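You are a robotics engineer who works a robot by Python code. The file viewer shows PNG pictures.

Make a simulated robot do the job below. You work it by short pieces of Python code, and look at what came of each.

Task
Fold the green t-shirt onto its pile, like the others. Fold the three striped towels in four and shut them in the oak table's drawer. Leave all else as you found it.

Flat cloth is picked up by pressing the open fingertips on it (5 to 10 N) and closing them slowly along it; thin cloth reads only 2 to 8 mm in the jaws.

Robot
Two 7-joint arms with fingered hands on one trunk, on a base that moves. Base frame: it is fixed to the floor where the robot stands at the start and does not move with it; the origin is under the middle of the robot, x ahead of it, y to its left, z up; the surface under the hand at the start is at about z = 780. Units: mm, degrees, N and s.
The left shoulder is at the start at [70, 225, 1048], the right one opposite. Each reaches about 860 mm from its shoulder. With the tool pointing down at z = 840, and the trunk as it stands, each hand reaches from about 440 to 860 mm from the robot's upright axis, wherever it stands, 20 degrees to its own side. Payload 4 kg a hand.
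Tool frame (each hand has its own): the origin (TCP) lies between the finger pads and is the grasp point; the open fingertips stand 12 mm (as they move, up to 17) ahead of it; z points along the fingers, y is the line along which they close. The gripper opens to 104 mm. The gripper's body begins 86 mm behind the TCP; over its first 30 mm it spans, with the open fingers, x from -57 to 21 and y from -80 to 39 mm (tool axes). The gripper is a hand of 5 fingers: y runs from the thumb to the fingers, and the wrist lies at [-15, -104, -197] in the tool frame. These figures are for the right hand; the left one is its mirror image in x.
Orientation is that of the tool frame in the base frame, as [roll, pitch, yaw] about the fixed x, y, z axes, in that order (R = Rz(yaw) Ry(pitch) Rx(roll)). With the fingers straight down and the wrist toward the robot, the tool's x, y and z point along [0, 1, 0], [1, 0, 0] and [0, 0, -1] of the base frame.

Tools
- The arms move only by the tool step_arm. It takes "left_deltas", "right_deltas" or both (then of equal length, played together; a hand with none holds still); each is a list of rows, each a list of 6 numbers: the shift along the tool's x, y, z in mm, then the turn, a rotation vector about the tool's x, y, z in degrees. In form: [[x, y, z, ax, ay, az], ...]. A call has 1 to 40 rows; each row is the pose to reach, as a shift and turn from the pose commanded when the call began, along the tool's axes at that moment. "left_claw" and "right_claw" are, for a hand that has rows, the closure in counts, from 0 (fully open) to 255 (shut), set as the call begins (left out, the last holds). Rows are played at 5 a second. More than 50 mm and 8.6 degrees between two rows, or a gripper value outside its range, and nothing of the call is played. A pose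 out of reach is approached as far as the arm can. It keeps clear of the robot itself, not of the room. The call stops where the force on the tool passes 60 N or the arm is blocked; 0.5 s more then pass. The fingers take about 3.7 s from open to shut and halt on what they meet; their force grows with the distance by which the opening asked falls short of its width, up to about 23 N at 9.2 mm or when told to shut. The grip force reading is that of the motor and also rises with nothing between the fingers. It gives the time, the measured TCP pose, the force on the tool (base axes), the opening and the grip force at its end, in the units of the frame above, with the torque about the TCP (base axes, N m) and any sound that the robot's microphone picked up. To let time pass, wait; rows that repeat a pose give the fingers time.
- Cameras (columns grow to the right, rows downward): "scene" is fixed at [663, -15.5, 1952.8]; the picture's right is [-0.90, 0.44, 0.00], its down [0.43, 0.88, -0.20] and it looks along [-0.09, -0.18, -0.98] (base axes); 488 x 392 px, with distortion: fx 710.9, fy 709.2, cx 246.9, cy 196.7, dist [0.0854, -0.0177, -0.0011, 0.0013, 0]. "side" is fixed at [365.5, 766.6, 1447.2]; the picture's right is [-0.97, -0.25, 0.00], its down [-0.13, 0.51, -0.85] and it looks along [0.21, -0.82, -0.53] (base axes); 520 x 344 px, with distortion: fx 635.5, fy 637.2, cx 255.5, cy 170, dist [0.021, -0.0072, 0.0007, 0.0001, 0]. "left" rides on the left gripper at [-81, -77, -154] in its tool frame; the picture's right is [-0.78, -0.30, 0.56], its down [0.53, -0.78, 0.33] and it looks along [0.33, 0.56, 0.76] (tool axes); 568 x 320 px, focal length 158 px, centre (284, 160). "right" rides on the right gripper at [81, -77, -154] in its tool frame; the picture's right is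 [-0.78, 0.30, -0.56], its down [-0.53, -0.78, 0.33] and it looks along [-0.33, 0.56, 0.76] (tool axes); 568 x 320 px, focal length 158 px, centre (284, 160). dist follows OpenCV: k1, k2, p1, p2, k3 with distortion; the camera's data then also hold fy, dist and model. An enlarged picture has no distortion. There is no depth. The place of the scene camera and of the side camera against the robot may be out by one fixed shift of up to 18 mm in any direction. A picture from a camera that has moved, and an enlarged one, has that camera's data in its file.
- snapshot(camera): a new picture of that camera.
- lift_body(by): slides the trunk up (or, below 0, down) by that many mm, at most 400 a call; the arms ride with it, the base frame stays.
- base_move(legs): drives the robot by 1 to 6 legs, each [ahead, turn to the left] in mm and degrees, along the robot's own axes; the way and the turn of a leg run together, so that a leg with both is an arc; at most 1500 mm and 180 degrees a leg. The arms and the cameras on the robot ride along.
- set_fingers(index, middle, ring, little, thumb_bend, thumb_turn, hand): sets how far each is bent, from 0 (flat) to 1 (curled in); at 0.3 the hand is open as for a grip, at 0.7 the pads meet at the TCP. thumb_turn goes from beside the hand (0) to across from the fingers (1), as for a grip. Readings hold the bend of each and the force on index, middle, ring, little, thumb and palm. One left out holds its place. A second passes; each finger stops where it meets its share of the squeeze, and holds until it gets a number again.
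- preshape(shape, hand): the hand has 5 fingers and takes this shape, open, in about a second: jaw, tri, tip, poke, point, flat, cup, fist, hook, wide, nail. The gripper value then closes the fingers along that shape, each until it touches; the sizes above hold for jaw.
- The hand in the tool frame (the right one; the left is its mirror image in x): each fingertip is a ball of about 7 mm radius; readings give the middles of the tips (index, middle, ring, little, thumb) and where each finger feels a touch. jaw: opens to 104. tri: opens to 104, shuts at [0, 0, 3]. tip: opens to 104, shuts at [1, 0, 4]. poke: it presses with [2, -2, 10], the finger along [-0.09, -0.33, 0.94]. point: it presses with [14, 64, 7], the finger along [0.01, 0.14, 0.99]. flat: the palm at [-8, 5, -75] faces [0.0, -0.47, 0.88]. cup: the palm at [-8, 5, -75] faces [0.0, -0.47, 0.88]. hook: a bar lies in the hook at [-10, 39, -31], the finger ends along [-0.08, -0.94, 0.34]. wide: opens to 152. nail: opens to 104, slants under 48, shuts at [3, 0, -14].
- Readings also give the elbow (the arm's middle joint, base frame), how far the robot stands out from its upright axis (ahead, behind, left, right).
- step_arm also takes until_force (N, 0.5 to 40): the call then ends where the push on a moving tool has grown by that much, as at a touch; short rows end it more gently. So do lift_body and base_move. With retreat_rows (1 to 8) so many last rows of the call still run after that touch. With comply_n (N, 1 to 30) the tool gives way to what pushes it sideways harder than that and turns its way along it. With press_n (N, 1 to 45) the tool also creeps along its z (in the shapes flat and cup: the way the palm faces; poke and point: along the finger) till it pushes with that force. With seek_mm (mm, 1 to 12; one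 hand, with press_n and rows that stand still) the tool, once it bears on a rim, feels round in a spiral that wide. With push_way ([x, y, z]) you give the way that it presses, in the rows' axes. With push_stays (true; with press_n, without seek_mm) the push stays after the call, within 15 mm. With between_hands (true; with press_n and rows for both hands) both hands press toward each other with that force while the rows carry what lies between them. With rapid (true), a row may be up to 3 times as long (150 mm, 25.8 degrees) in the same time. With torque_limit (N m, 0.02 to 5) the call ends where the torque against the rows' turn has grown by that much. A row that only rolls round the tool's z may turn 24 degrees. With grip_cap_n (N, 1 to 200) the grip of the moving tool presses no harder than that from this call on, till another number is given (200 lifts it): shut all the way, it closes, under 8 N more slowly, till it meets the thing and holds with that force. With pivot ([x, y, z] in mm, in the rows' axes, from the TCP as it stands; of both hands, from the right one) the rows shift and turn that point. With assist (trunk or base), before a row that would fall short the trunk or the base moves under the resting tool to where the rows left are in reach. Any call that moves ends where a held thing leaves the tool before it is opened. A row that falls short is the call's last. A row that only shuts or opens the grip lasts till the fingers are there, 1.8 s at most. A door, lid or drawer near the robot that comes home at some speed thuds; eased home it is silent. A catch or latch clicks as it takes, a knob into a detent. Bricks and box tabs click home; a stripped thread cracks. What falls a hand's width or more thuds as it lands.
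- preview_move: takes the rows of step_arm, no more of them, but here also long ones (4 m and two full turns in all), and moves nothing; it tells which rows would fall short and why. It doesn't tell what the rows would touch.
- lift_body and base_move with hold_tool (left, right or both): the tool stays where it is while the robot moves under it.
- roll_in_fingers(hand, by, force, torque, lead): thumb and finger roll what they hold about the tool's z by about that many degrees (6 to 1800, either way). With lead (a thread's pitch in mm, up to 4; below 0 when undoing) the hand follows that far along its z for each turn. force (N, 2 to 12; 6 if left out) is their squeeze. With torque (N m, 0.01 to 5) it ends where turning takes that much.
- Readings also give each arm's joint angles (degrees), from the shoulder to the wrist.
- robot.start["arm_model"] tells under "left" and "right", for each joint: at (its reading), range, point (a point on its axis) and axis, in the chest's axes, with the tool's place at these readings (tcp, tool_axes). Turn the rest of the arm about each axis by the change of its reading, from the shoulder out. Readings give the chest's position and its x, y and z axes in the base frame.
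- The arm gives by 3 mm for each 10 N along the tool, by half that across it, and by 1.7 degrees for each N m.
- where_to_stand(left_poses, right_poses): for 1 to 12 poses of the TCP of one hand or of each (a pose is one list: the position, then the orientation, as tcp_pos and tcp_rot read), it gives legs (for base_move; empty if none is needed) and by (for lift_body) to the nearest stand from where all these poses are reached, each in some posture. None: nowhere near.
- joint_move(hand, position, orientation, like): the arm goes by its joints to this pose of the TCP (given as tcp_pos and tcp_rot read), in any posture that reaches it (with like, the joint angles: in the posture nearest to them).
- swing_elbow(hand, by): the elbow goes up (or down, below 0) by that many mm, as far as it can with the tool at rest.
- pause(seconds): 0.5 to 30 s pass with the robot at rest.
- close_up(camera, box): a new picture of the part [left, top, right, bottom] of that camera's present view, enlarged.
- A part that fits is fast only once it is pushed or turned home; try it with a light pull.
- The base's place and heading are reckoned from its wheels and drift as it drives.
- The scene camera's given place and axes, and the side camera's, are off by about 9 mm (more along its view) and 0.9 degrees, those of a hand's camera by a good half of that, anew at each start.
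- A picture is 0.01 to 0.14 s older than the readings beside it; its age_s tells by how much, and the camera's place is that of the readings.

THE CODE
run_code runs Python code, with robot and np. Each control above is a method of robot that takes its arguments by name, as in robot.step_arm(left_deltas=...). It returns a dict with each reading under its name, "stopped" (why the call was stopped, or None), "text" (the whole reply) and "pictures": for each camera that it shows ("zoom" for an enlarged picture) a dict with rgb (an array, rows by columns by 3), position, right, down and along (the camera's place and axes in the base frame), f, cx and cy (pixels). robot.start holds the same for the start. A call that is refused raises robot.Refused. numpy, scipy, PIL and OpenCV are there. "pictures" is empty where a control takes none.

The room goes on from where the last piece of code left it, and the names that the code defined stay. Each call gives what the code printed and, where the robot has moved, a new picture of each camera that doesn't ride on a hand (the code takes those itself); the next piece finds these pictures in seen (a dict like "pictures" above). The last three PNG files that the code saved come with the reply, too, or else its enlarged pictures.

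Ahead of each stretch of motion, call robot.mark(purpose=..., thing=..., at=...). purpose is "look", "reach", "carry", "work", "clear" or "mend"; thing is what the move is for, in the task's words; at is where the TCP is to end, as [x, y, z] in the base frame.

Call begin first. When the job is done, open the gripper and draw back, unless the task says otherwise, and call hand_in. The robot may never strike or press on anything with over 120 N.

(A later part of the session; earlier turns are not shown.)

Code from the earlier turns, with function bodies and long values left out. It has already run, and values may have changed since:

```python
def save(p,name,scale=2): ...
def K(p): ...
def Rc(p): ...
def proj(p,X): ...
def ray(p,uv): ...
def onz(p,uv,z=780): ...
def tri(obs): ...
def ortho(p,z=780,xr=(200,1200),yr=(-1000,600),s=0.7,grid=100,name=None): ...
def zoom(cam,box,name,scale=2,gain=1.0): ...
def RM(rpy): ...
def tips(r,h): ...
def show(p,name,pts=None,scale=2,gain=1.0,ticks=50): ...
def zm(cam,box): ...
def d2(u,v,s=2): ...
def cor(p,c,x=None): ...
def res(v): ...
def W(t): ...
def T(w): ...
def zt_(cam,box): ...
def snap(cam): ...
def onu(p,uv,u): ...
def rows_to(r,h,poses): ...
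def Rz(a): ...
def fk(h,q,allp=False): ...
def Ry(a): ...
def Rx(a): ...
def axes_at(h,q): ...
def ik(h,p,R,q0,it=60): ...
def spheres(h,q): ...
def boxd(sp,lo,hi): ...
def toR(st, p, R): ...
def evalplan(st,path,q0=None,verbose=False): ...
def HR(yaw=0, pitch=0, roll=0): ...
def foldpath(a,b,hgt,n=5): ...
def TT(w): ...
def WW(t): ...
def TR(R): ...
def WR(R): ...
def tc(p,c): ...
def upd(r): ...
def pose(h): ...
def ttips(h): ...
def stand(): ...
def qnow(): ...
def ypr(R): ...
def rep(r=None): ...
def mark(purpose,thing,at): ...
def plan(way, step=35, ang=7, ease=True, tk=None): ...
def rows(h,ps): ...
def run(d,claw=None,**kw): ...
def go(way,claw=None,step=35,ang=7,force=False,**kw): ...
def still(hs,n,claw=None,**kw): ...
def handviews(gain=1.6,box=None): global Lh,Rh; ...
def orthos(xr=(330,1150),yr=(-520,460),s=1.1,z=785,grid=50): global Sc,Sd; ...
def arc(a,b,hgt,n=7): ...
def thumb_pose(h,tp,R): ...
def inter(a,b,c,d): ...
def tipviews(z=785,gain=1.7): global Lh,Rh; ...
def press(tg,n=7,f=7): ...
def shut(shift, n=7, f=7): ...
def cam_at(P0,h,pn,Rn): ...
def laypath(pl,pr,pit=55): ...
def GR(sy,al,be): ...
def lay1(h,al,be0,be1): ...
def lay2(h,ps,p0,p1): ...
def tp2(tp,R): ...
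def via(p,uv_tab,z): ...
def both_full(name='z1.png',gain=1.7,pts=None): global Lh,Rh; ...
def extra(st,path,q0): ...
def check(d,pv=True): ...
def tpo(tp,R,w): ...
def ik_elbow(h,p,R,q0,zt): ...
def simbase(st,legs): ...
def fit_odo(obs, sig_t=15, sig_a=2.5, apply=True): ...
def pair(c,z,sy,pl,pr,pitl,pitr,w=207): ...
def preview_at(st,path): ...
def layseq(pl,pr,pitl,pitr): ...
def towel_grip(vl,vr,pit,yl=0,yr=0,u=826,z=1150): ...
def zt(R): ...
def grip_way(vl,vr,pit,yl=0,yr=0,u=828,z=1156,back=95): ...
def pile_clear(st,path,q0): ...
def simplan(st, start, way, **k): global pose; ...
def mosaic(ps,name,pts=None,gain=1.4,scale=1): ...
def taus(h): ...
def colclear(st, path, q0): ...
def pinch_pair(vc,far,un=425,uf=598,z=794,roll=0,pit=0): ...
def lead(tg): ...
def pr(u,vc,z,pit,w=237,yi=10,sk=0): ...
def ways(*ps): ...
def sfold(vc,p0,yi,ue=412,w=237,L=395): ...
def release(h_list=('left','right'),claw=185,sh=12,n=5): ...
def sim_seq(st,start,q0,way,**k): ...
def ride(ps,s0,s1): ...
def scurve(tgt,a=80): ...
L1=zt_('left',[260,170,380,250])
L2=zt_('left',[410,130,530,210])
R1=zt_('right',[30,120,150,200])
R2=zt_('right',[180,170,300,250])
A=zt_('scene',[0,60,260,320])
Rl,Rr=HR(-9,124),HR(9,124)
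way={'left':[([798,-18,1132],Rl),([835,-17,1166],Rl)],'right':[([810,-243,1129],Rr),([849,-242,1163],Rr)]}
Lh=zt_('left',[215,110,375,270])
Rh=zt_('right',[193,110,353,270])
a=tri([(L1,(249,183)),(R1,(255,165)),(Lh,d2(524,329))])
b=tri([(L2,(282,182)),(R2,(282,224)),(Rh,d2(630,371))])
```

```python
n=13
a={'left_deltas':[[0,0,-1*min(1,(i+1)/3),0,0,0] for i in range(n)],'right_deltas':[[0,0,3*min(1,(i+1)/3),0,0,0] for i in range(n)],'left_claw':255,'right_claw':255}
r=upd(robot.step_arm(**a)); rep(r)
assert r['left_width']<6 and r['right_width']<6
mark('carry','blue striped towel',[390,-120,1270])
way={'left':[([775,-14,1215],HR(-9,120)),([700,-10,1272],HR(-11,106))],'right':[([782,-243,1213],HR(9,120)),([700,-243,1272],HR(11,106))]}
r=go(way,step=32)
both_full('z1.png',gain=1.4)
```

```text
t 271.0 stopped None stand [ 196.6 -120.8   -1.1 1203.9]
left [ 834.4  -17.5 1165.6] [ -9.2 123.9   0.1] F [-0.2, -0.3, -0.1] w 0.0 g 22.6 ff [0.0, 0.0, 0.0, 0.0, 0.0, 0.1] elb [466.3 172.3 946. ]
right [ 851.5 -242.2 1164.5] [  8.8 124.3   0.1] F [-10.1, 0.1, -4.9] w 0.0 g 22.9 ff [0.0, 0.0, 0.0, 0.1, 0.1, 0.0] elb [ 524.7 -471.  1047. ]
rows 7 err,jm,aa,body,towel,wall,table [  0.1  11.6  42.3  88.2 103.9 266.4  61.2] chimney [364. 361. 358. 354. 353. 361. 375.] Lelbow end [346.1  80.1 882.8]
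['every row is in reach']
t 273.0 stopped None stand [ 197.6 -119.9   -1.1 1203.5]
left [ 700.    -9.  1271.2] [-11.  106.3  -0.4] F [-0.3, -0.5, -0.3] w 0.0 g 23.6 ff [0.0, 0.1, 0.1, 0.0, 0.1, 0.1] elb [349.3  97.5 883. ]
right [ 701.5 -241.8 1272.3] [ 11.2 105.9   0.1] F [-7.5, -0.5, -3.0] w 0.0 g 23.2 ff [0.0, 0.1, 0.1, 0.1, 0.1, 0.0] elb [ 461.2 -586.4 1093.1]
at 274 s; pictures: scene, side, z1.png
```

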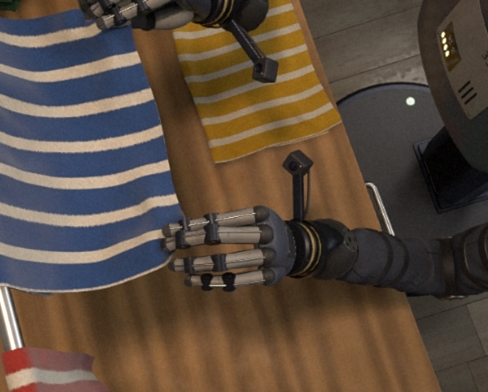

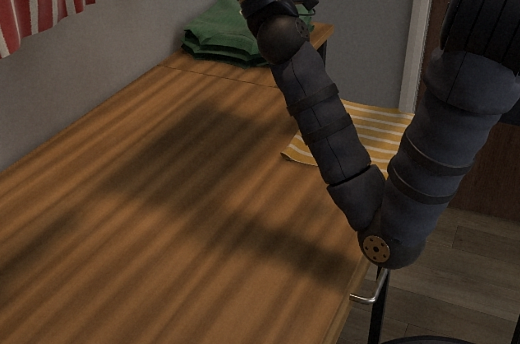

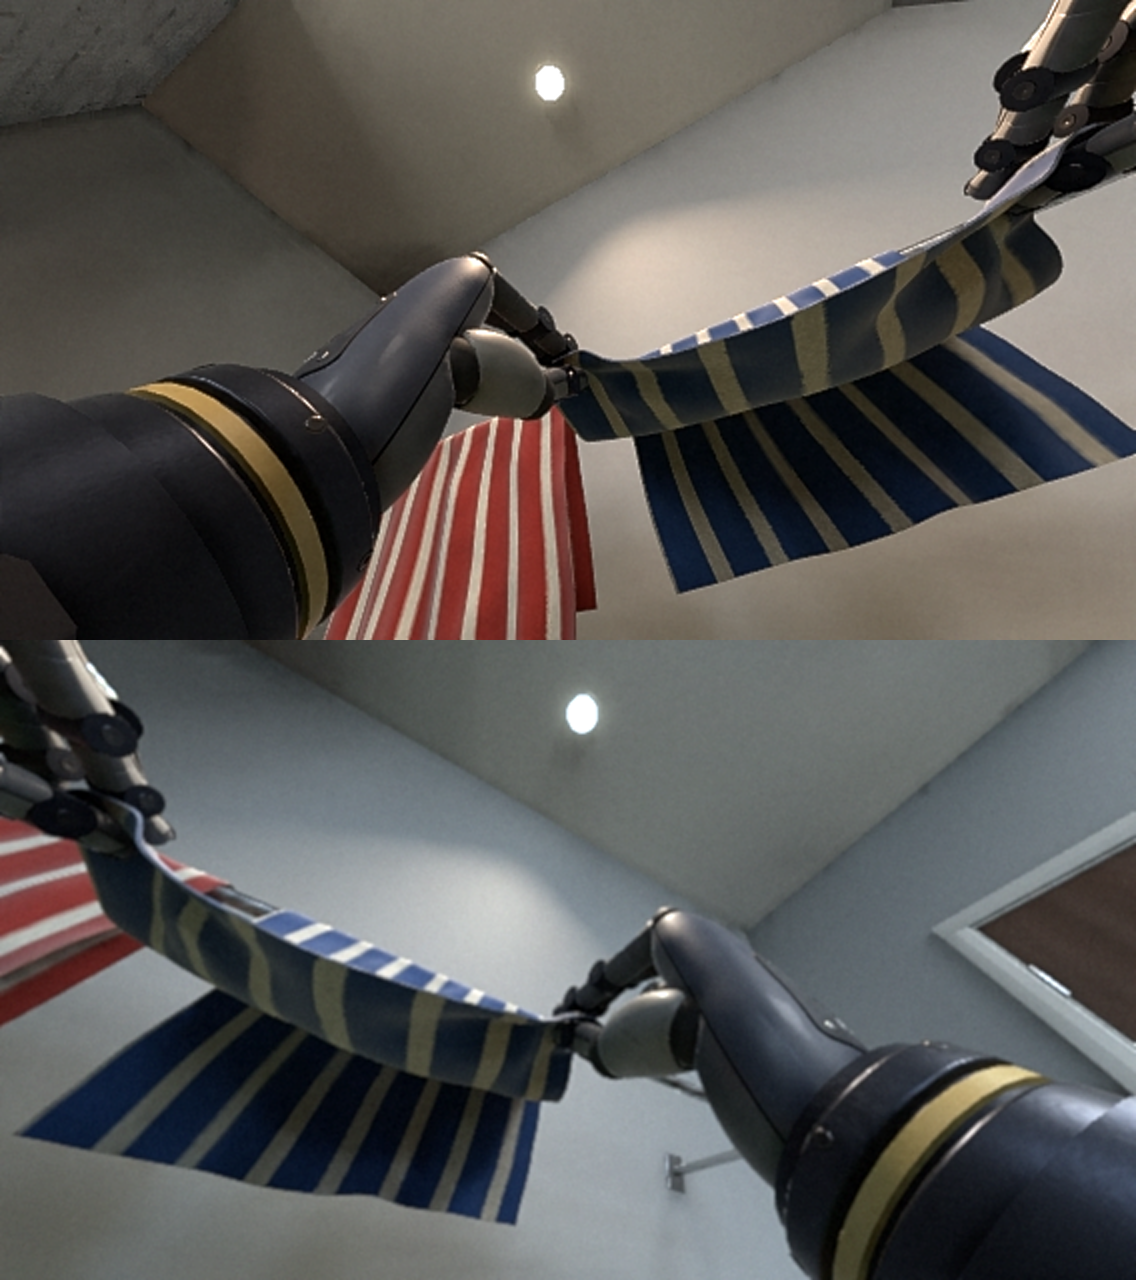

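```python
r=upd(robot.base_move(legs=[[-320,0]])); rep(r)
Lh=zt_('left',[235,140,335,230]);Rh=zt_('right',[233,140,333,230])
mosaic([Lh,Rh],'a.png',gain=1.8)
A=zt_('scene',[290,0,488,330]); show(A,'b.png',np.vstack([ttips('left')[[0,4]],ttips('right')[[0,4]]]),gain=1.5)
C=zt_('side',[320,80,520,260]); show(C,'c.png',gain=1.6)
```

```text
t 277.9 stopped None stand [-117.1 -116.4   -1.1 1204.3]
left [ 385.6   -4.7 1271.2] [-10.9 106.1   0.1] F [-1.2, -1.7, -0.4] w 0.0 g 23.2 ff [0.0, 0.0, 0.0, 0.0, 0.0, 0.1] elb [ 33.3 100.3 883. ]
right [ 387.  -237.8 1272.6] [ 11.3 105.9   0.1] F [-7.8, -2.6, -3.6] w 0.0 g 23.3 ff [0.0, 0.0, 0.0, 0.1, 0.0, 0.0] elb [ 147.  -582.3 1094. ]
tile 568 320
at 280 s; pictures: scene, side, a.png, b.png, c.png
```

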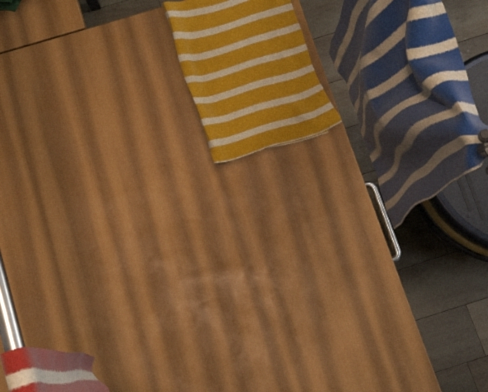

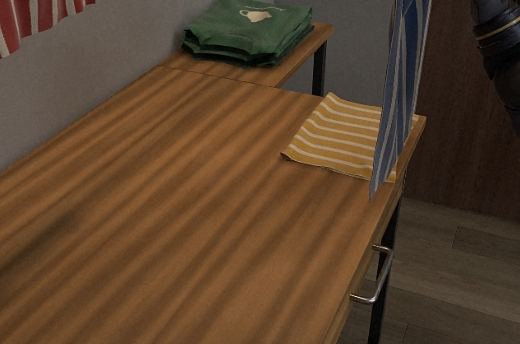

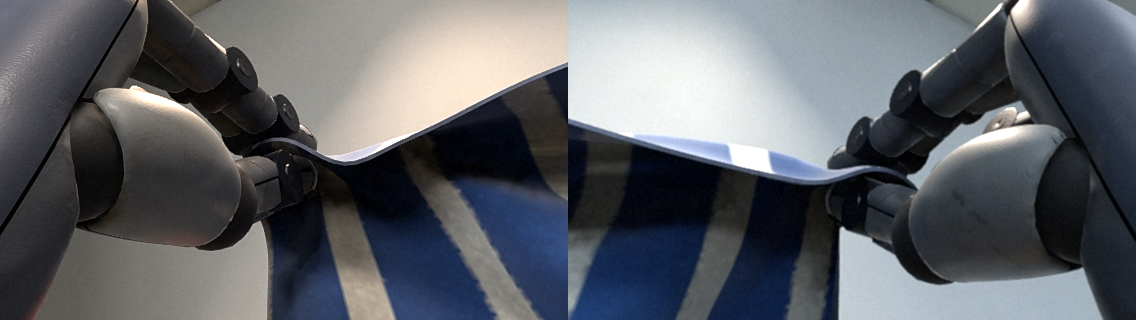

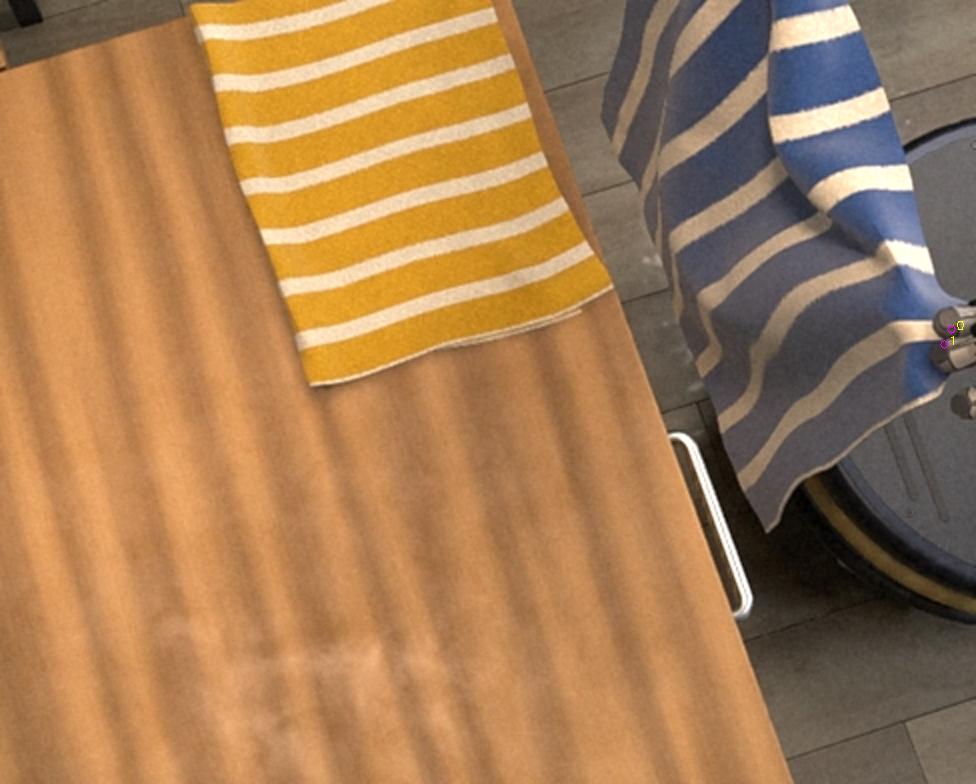

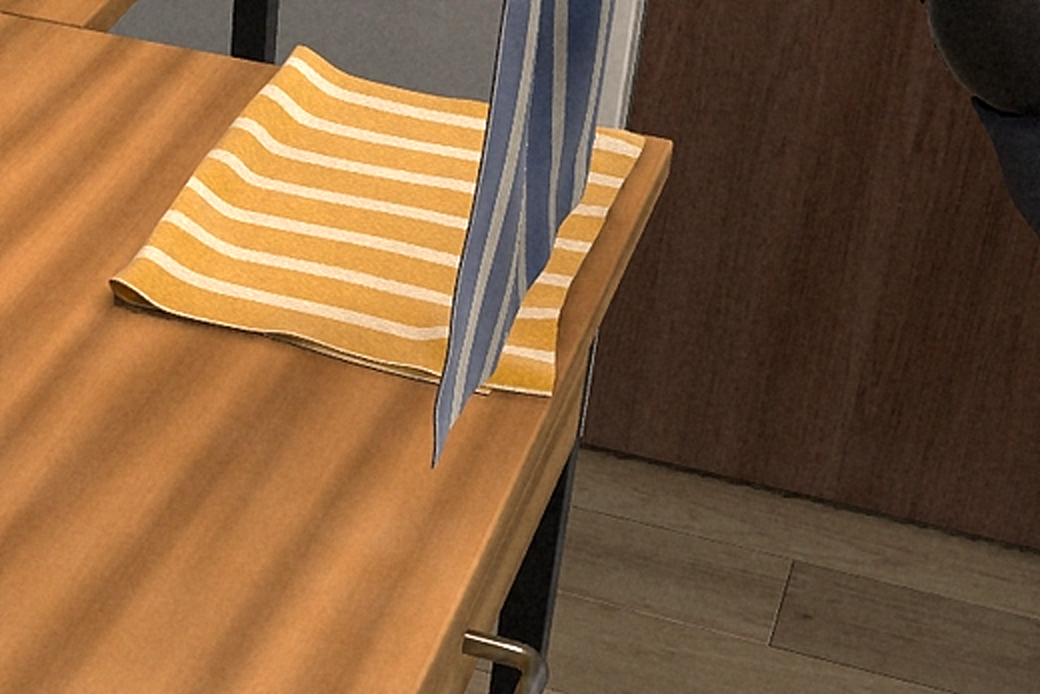

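```python
X=tri([(A,d2(768,532)),(C,d2(433,467))]); print(X, 'hang',1271-X[0][2])
print(onz(A,d2(952,320),ttips('left')[0][2])-ttips('left')[0])
vc=-20
wB=ways(pr(368,-60,1200,98,235,12),pr(385,vc,1125,86,236,12),pr(540,vc,1040,66,236,11),pr(680,vc,975,52,236,10))
d=plan(wB,step=30); check(d); evalplan(stand(),{h:d[h][::3] for h in d},qnow(),verbose=True)
```

```text
(array([397. ,  18.8, 883.4]), [13.538688977410374, 13.538688977410413]) hang 387.56556312121313
[-1.9 -3.2  0. ]
rows 19 err,jm,aa,body,towel,wall,table [  0.3   7.1  73.7  99.2 305.1 399.6 178.1] chimney [324. 220. 174. 140. 118. 132. 167.] Lelbow end [ 183.9  278.8 1035.8]
['every row is in reach']
[  0.   9.  74.  99. 457. 652. 307.] {'left': array([  7.,   1., -11., 135.,  81.,   3., -80.]), 'right': array([ 59.,  47., -77., 132., -75., -72., 103.])}
[  0.   7.  83. 120. 474. 685. 303.] {'left': array([ -2.,  20.,  -9., 137.,  79.,  13., -64.]), 'right': array([ 53.,  39., -82., 131., -77., -75.,  96.])}
[  0.  11.  91. 131. 473. 714. 279.] {'left': array([-11.,  28.,  -2., 133.,  82.,  13., -58.]), 'right': array([ 49.,  32., -84., 126., -71., -75.,  92.])}
[  0.  21.  92. 173. 425. 642. 238.] {'left': array([ -0.,  36., -12., 123., 114.,  18., -84.]), 'right': array([ 50.,  31., -81., 116., -59., -69.,  96.])}
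[  0.  31.  90. 180. 364. 542. 200.] {'left': array([ 21.,  41., -29., 106., 133.,  23., -92.]), 'right': array([ 56.,  27., -79.,  99., -46., -59.,  98.])}
[  0.  22.  87. 173. 329. 464. 182.] {'left': array([ 36.,  38., -41.,  89., 142.,  20., -94.]), 'right': array([ 60.,  20., -78.,  81., -38., -48., 100.])}
[  0.  16.  83. 163. 305. 400. 178.] {'left': array([ 48.,  34., -50.,  71., 148.,  16., -93.]), 'right': array([ 64.,  12., -78.,  61., -34., -37., 101.])}
at 283 s; pictures: scene, side
```

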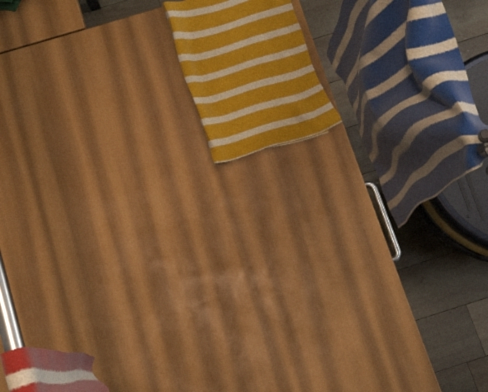

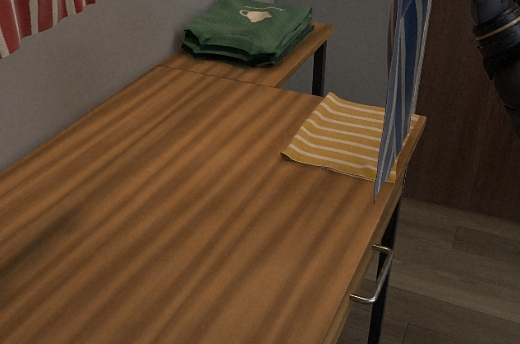

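```python
mark('work','blue striped towel',[695,vc,975])
wB=ways(pr(356,vc-25,1205,101,235,12),pr(358,vc,1150,94,236,12),pr(420,vc,1100,82,236,12),pr(560,vc,1030,64,236,11),pr(695,vc,975,52,237,10))
r=go(wB,step=27)
orthos(xr=(330,800),yr=(-280,240),s=1.5,z=783)
```

```text
rows 23 err,jm,aa,body,towel,wall,table [  0.5   6.1  72.7 101.2 297.  384.6 178.1] chimney [319. 209. 140. 174. 138. 118. 133. 167.] Lelbow end [ 194.4  267.9 1039.6]
['every row is in reach']
t 287.9 stopped None stand [-117.4 -116.1   -1.1 1204.4]
left [694.9  99.  975. ] [-10.1  52.1   0.1] F [-0.7, 1.2, -1.7] w 0.0 g 23.2 ff [0.1, 0.1, 0.1, 0.1, 0.0, 0.0] elb [ 188.8  258.8 1025. ]
right [ 694.6 -137.9  975.5] [10.1 51.8 -0.1] F [-6.8, -0.2, -1.7] w 0.0 g 23.0 ff [0.0, 0.0, 0.0, 0.1, 0.0, 0.0] elb [ 246.8 -388.7 1071. ]
at 289 s; pictures: scene, side, o1.png, o2.png
```

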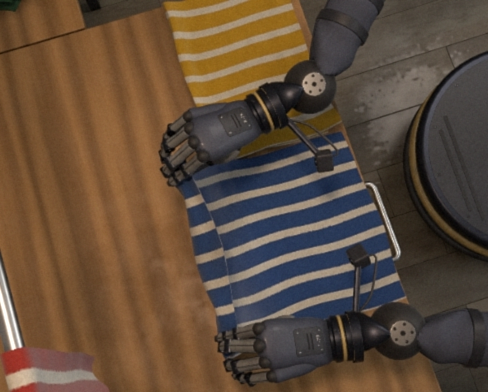

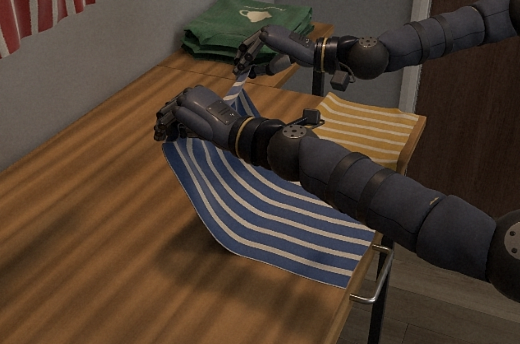

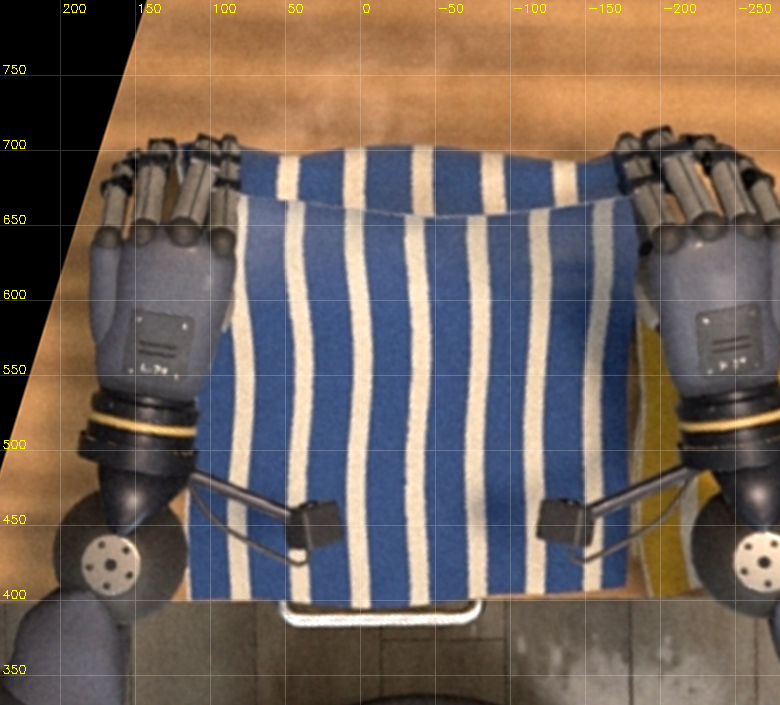

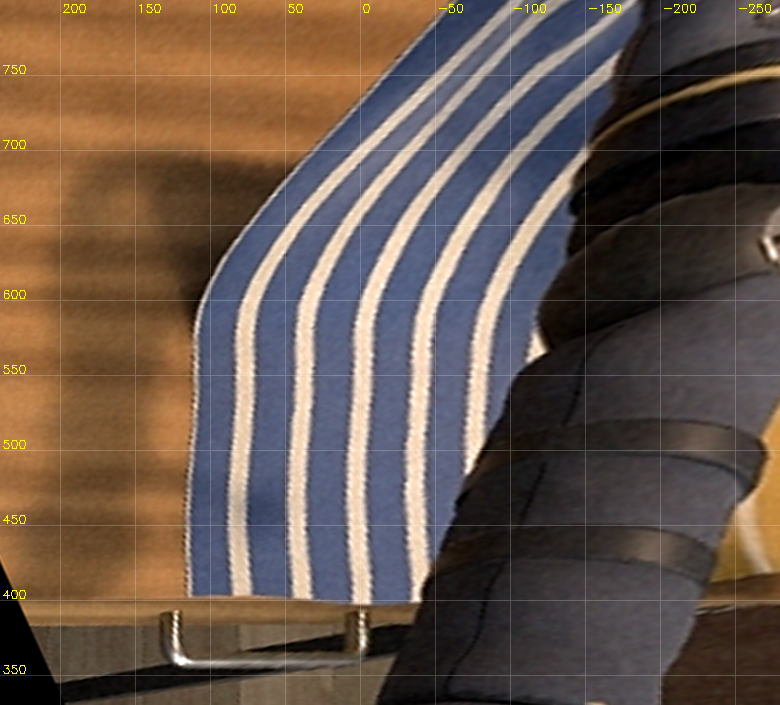

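```python
mark('work','blue striped towel',[445,-34,820])
r=go(ways(pr(704,-20,975,52,237,10)),step=12)
vc=-34
r=go(ways(pr(620,-29,962,50,238,10),pr(548,-33,914,48,238,10),pr(488,vc,858,46,238,10),pr(446,vc,819,46,238,10)),step=27)
orthos(xr=(330,800),yr=(-280,240),s=1.5,z=785)
both_full('z1.png',gain=1.4)
```

```text
rows 1 err,jm,aa,body,towel,wall,table [  0.1  19.7  84.1 159.2 292.4 375.6 178.2] chimney [196.] Lelbow end [ 196.8  252.4 1029.5]
['every row is in reach']
t 289.7 stopped None stand [-118.  -116.1   -1.1 1204.5]
left [703.   98.1 976. ] [-10.   52.2   0.1] F [-1.2, 0.0, -0.1] w 0.0 g 23.2 ff [0.1, 0.1, 0.1, 0.0, 0.0, 0.1] elb [ 195.3  250.8 1026. ]
right [ 703.9 -138.6  975. ] [10.2 52.5  0.1] F [-5.9, -0.5, -4.4] w 0.0 g 22.9 ff [0.1, 0.1, 0.1, 0.0, 0.1, 0.1] elb [ 248.1 -378.3 1071. ]
rows 13 err,jm,aa,body,towel,wall,table [  0.1  14.9  83.5 163.1 302.3 394.6  57.3] chimney [176. 137. 108.  93.  86.  83.  83.] Lelbow end [  50.   352.4 1003.3]
['every row is in reach']
t 293.0 stopped None stand [-118.  -116.1   -1.1 1205.1]
left [445.2  84.6 820.2] [-9.7 45.7 -0.3] F [-0.2, -1.3, 0.6] w 0.0 g 23.2 ff [0.0, 0.0, 0.1, 0.1, 0.0, 0.0] elb [  9.2 330.5 967. ]
right [ 444.5 -152.6  819.9] [ 9.6 45.7  0. ] F [-5.1, -0.5, -1.2] w 0.0 g 22.7 ff [0.0, 0.1, 0.0, 0.0, 0.0, 0.0] elb [ 142.3 -483.7  978. ]
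at 293 s; pictures: scene, side, o1.png, o2.png, z1.png
```

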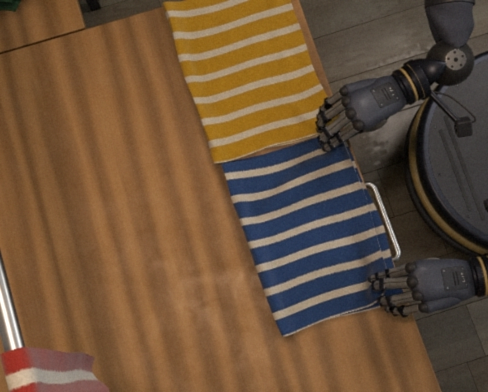

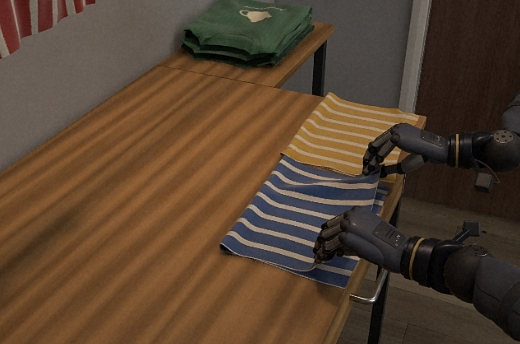

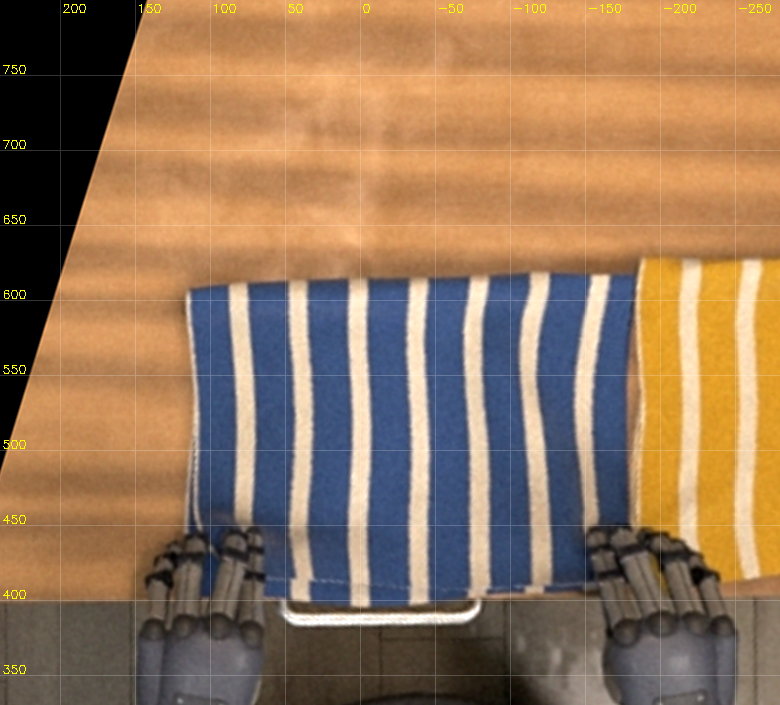

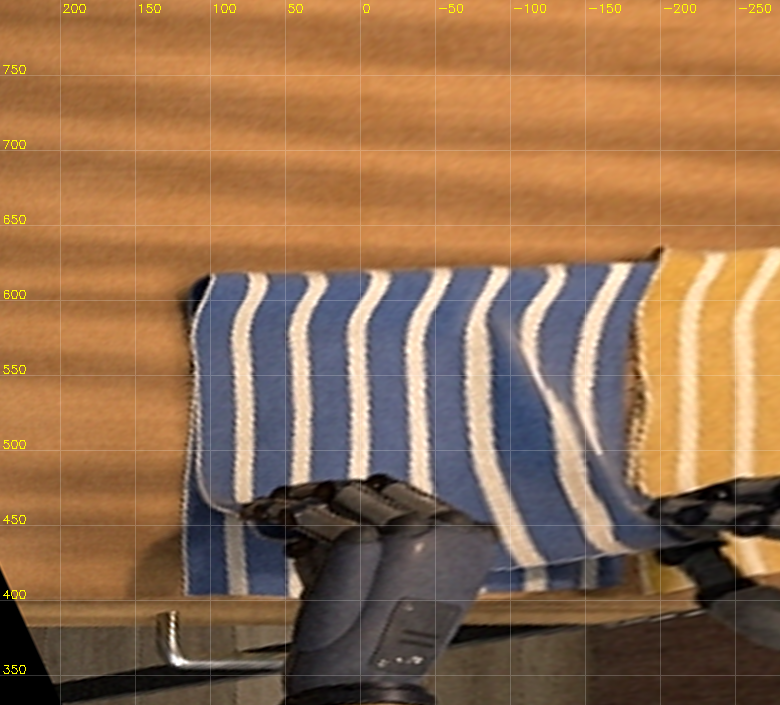

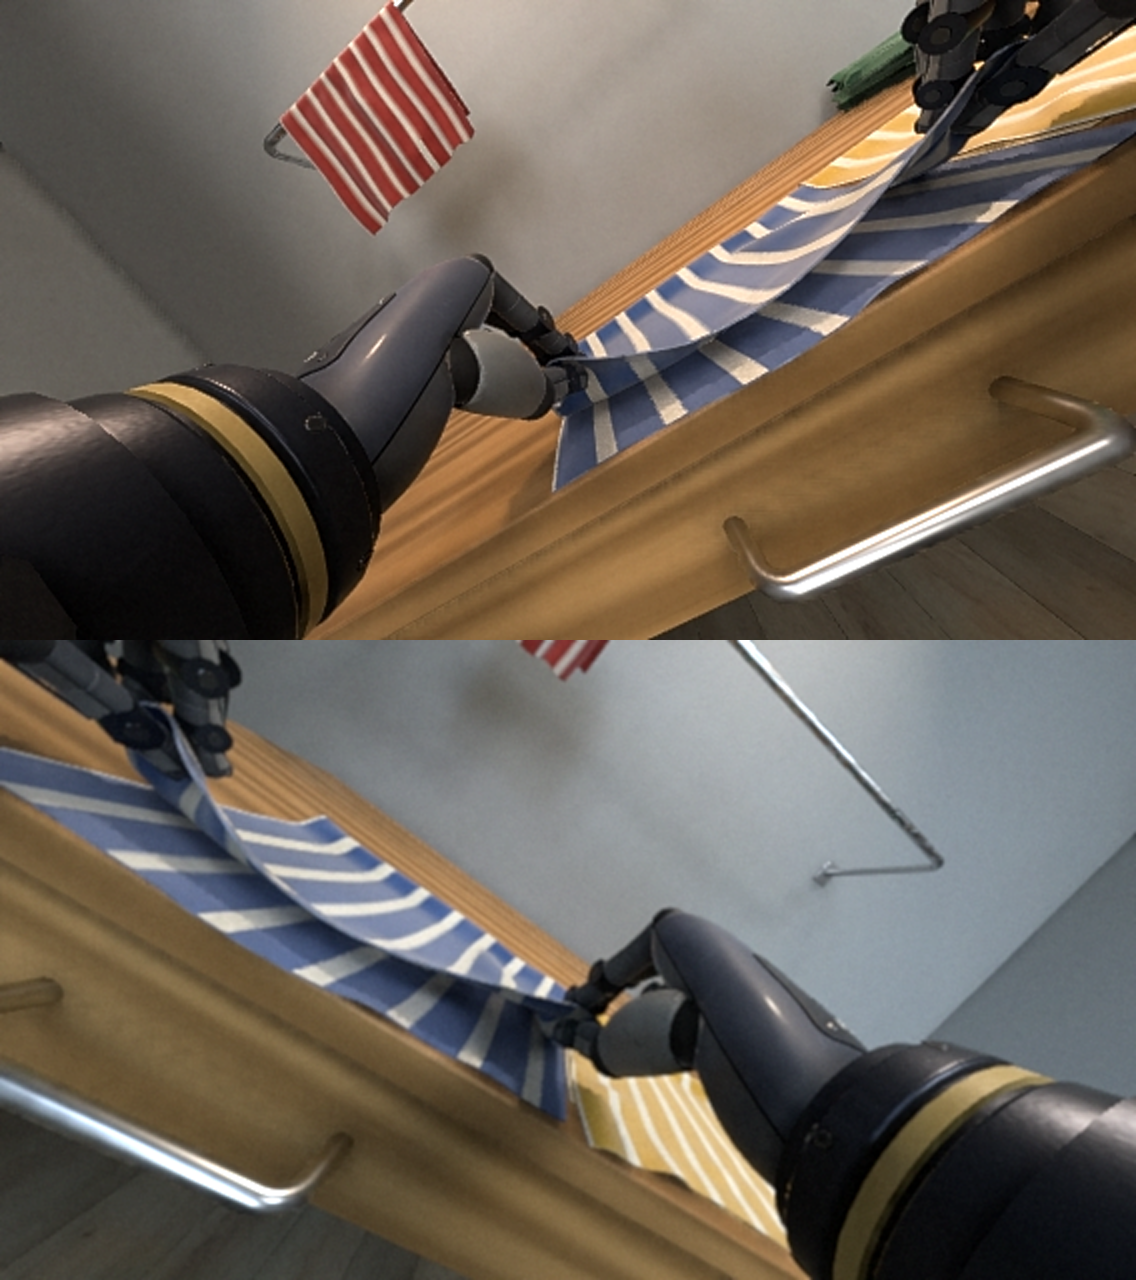

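```python
Lb,Rb=Lh,Rh
mark('work','blue striped towel',[438,-32,807])
r=go(ways(pr(438,-32,807,47,240,10,sk=-6)),step=14)
mark('clear','blue striped towel',[375,-32,826])
r=release()
r=go(ways(pr(408,-32,815,47,243,10,sk=-6),pr(372,-32,828,50,248,10)),step=20)
orthos(xr=(330,800),yr=(-280,240),s=1.5,z=785)
both_full('z1.png',gain=1.4)
```

```text
rows 2 err,jm,aa,body,towel,wall,table [  0.   41.3  83.3 162.6 573.5 633.5  48.3] chimney [106. 108.] Lelbow end [ -3.1 327.3 961.5]
['every row is in reach']
t 294.1 stopped None stand [-117.6 -116.    -1.1 1204.9]
left [435.5  87.7 806.1] [-10.2  46.7  -0. ] F [-2.0, -2.5, -0.3] w 0.0 g 23.2 ff [0.0, 0.0, 0.0, 0.0, 0.1, 0.0] elb [ -2.5 327.5 962. ]
right [ 441.7 -152.   807.6] [10.  46.8 -0. ] F [-4.6, -0.8, -1.5] w 0.0 g 23.4 ff [0.0, 0.0, 0.1, 0.0, 0.0, 0.0] elb [ 139.9 -481.1  974. ]
t 295.7 stopped None stand [-117.8 -116.2   -1.1 1204.8]
left [443.3  85.8 815.7] [-10.2  47.2  -0. ] F [-0.2, 0.1, -1.7] w 28.4 g 0.2 ff [0.0, 0.0, 0.1, 0.1, 0.0, 0.0] elb [  3.6 327.5 963. ]
right [ 449.5 -150.5  815.7] [10.1 46.8  0. ] F [-3.5, -1.8, -3.1] w 28.4 g 0.0 ff [0.0, 0.1, 0.0, 0.0, 0.1, 0.1] elb [ 143.8 -480.4  977. ]
rows 5 err,jm,aa,body,towel,wall,table [  0.   31.6  85.5 165.3 577.5 640.7  58.1] chimney [102.  96.  92.  87.  83.] Lelbow end [-45.  352.1 982.3]
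['every row is in reach']
t 297.2 stopped None stand [-117.9 -116.1   -1.1 1204.1]
left [372.3  92.  828.8] [-10.2  49.8   0.1] F [-0.2, 0.2, -0.5] w 28.4 g 0.2 ff [0.1, 0.0, 0.0, 0.0, 0.0, 0.0] elb [-43.5 354.  983. ]
right [ 372.1 -155.9  828.2] [10.  50.1 -0.1] F [-3.8, -1.4, -0.9] w 27.8 g 0.1 ff [0.1, 0.0, 0.1, 0.1, 0.0, 0.0] elb [ 110.  -502.4  964. ]
at 297 s; pictures: scene, side, o1.png, o2.png, z1.png
```

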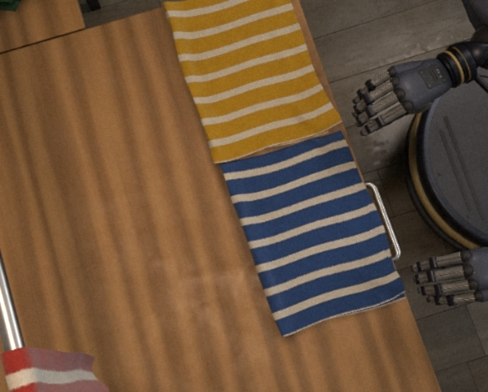

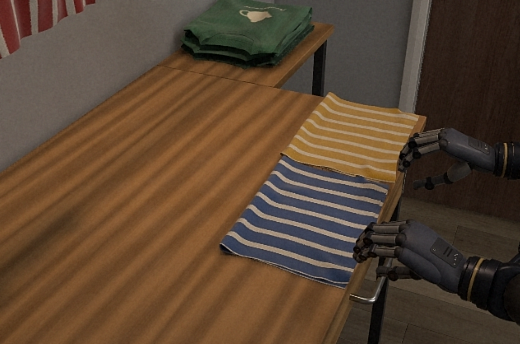

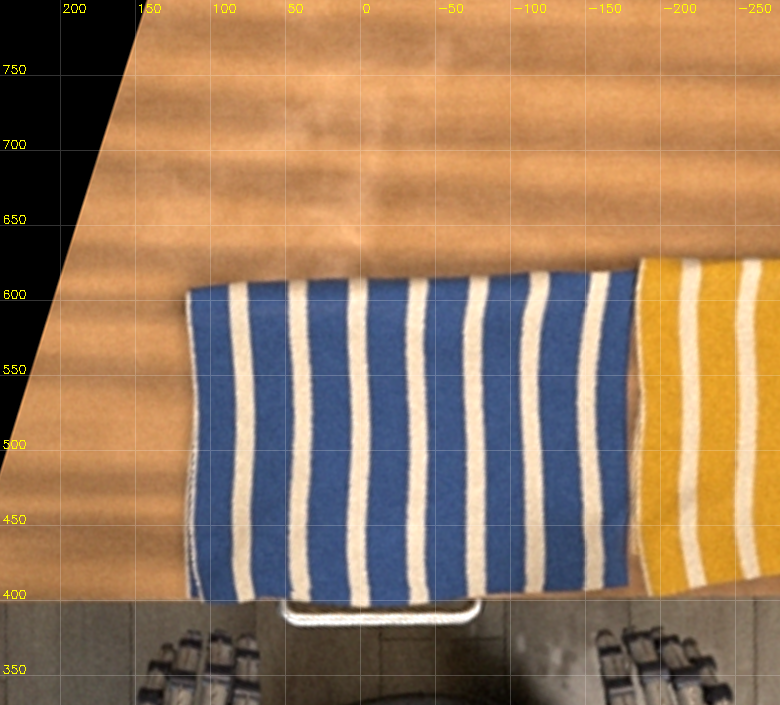

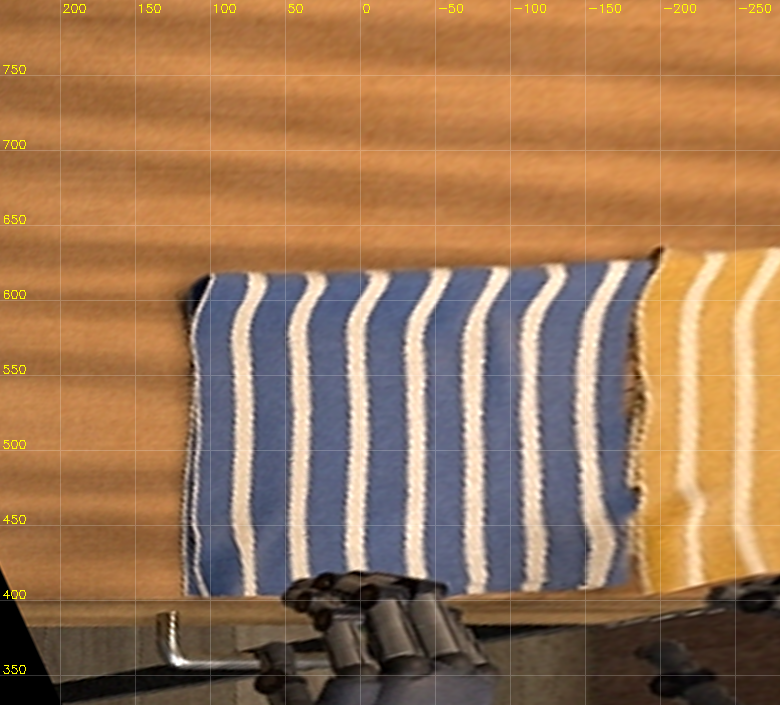

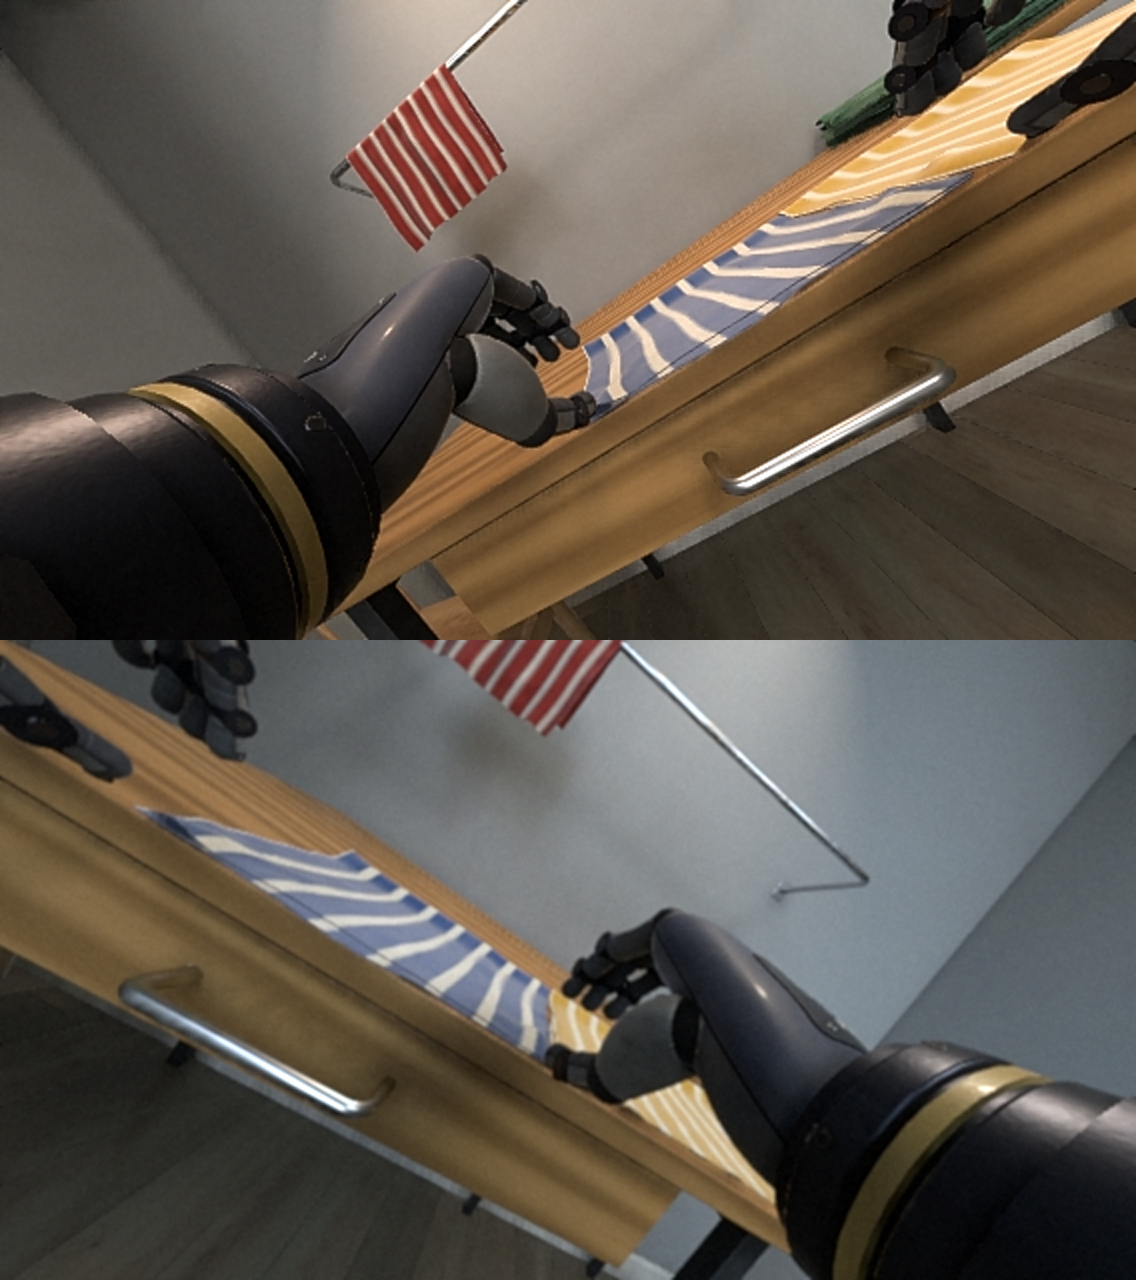

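```python
print('red left',tri([(Lh,d2(418,250)),(Lb,d2(376,235))]),onu(Lh,d2(418,250),828),'right',tri([(Lh,d2(507,167)),(Rh,d2(545,736-640))]))
print('drawer left end',onu(Lh,d2(432,562),408),onu(Lh,d2(490,630),408),'right',onu(Rh,d2(627,1266-640),408))
def pr2(u,vc,z,pit,w=237,yl=-10,yr=10,sk=0):
    return {'left':(np.array([u+sk/2,vc+w/2,z],float),HR(yl,pit)),'right':(np.array([u-sk/2,vc-w/2,z],float),HR(yr,pit))}
s0=stand(); cur={h:pose(h) for h in('left','right')}
def red_sim(sG,back,yl,yr,vc=272,verbose=False):
    out=[]
    pre=ride(pr2(735,196,1103,124,215,yl,yr),sG,s0)
    e,ch,q,end,d=sim_seq(s0,cur,qnow(),ways(pr(380,-70,930,72,245,10),pre)); out.append((e[:4],ch))
    e,ch,q,end,d=sim_seq(sG,ride(end,s0,sG),q,ways(pr2(832,196,1160,124,215,yl,yr),pr2(775,196,1215,120,222,yl,yr),pr2(690,205,1272,106,232,yl,yr))); out.append((e[:4],ch))
    sF=(sG[0]-back*np.cos(np.radians(sG[2])),sG[1]-back*np.sin(np.radians(sG[2])),sG[2],sG[3])
    P=lambda u,z,p,v=vc:pr2(u,v,z,p,237,yl,yr)
    e,ch,q,end,d=sim_seq(sF,ride(end,sG,sF),q,ways(P(356,1205,101,vc-25),P(358,1150,94),P(420,1100,82),P(560,1030,64),P(705,975,52))); out.append((e[:4],ch))
    e,ch,q,end,d=sim_seq(sF,end,q,ways(P(620,962,50),P(548,914,48),P(488,858,46),P(440,807,47),P(372,828,50))); out.append((e[:4],ch))
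    print(np.round(sG),np.round(sF),yl,yr,' | '.join(f'{a.astype(int).tolist()} {int(b)}' for a,b in out))
for sG,back in(((200,-20,17,1204),290),((220,-40,20,1204),260),((240,-20,15,1204),280),((240,-60,22,1204),260),((220,20,15,1204),290)):
    for yl,yr in((0,20),(8,28)):
        red_sim(sG,back,yl,yr)
```

```text
red left (array([ 848.9,  325.6, 1129.6]), [2.18655212492163, 2.186552124921594]) [ 828.   315.8 1123.2] right (array([ 807.3,   67.3, 1129.3]), [1.7564480876813993, 1.7564480876816104])
drawer left end [408.  290.5 755. ] [408.  288.6 678. ] right [ 408.  -329.5  675.8]
[ 200  -20   17 1204] [ -77. -105.   17. 1204.] 0 20 [0, 23, 38, 156] 86 | [0, 18, 38, 144] 117 | [93, 3, 26, 95] 15 | [107, 3, 93, 86] 7
[ 200  -20   17 1204] [ -77. -105.   17. 1204.] 8 28 [0, 24, 48, 152] 86 | [0, 17, 48, 140] 141 | [0, 10, 77, 111] 41 | [0, 28, 91, 99] 66
[ 220  -40   20 1204] [ -24. -129.   20. 1204.] 0 20 [0, 23, 38, 156] 86 | [0, 16, 38, 142] 113 | [0, 17, 69, 82] 37 | [0, 20, 85, 79] 38
[ 220  -40   20 1204] [ -24. -129.   20. 1204.] 8 28 [0, 24, 46, 154] 86 | [0, 15, 48, 139] 140 | [0, 15, 77, 95] 62 | [0, 25, 91, 90] 66
[ 240  -20   15 1204] [ -30.  -92.   15. 1204.] 0 20 [0, 24, 38, 150] 87 | [0, 15, 38, 124] 113 | [0, 15, 70, 78] 1 | [0, 23, 85, 85] 18
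[ 240  -20   15 1204] [ -30.  -92.   15. 1204.] 8 28 [0, 25, 48, 157] 87 | [0, 13, 48, 130] 135 | [0, 12, 77, 84] 35 | [0, 24, 91, 97] -12
[ 240  -60   22 1204] [  -1. -157.   22. 1204.] 0 20 [0, 23, 38, 152] 86 | [0, 16, 38, 132] 109 | [0, 14, 69, 74] 43 | [0, 15, 85, 70] 38
[ 240  -60   22 1204] [  -1. -157.   22. 1204.] 8 28 [0, 24, 47, 157] 86 | [0, 14, 48, 135] 137 | [0, 15, 77, 85] 68 | [0, 21, 91, 80] 66
[ 220   20   15 1204] [ -60.  -55.   15. 1204.] 0 20 [0, 23, 38, 159] 86 | [0, 11, 38, 133] 132 | [0, 13, 70, 96] -18 | [0, 30, 85, 102] 5
[ 220   20   15 1204] [ -60.  -55.   15. 1204.] 8 28 [0, 24, 46, 153] 86 | [0, 10, 48, 139] 153 | [0, 11, 77, 102] 16 | [0, 20, 91, 116] -39
at 297 s; pictures: none, as the robot has not moved
```

```python
s0=stand(); sG=(230,-50,21,s0[3])
pre=ride(pr2(735,186,1103,124,212,8,28),sG,s0)
legs=[[357,22.1]]; simbase(s0,legs)
mark('reach','red striped towel',[830,192,1158])
r=go(ways(pr(375,-60,930,72,245,10),pre),claw=55,step=42,ang=7.8)
r=upd(robot.base_move(legs=legs)); rep(r)
both_full('z1.png',gain=1.4,pts=[(820,67,1133),(835,322,1127)])
```

```text
end [231.6 -54.6  21. ] leg clearance 185.6004420106825
rows 11 err,jm,aa,body,towel,wall,table [  0.   23.2  43.1 152.5 413.5 620.6  72.4] chimney [ 84.  88.  93. 100. 109. 120. 135. 152. 170. 190. 209.] Lelbow end [126.6 225.8 946.7]
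['every row is in reach']
t 299.9 stopped None stand [-117.5 -116.3   -1.1 1204.1]
left [ 479.1   12.  1102.3] [-13.9 124.2   0. ] F [-1.4, -1.5, 2.3] w 82.2 g 0.1 ff [0.1, 0.0, 0.0, 0.0, 0.0, 0.0] elb [126.5 225.8 947. ]
right [ 398.4 -185.5 1103.1] [  5.8 124.2   0.1] F [-8.1, -1.7, -4.8] w 83.8 g 0.0 ff [0.0, 0.0, 0.0, 0.0, 0.0, 0.1] elb [ 172.9 -478.4 1004. ]
t 302.5 stopped None stand [ 227.5  -54.4   21.7 1204.1]
left [ 727.8  295.1 1101.7] [  9.  124.   -0.1] F [-1.0, -1.3, -1.5] w 82.2 g 0.0 ff [0.0, 0.0, 0.0, 0.0, 0.0, 0.0] elb [319.6 354.2 946. ]
right [ 730.8   81.6 1101.9] [ 28.6 123.9   0.1] F [-6.2, -4.3, -3.5] w 83.8 g 0.0 ff [0.0, 0.0, 0.0, 0.0, 0.0, 0.0] elb [ 635.5 -276.6 1004. ]
at 302 s; pictures: scene, side, z1.png
```

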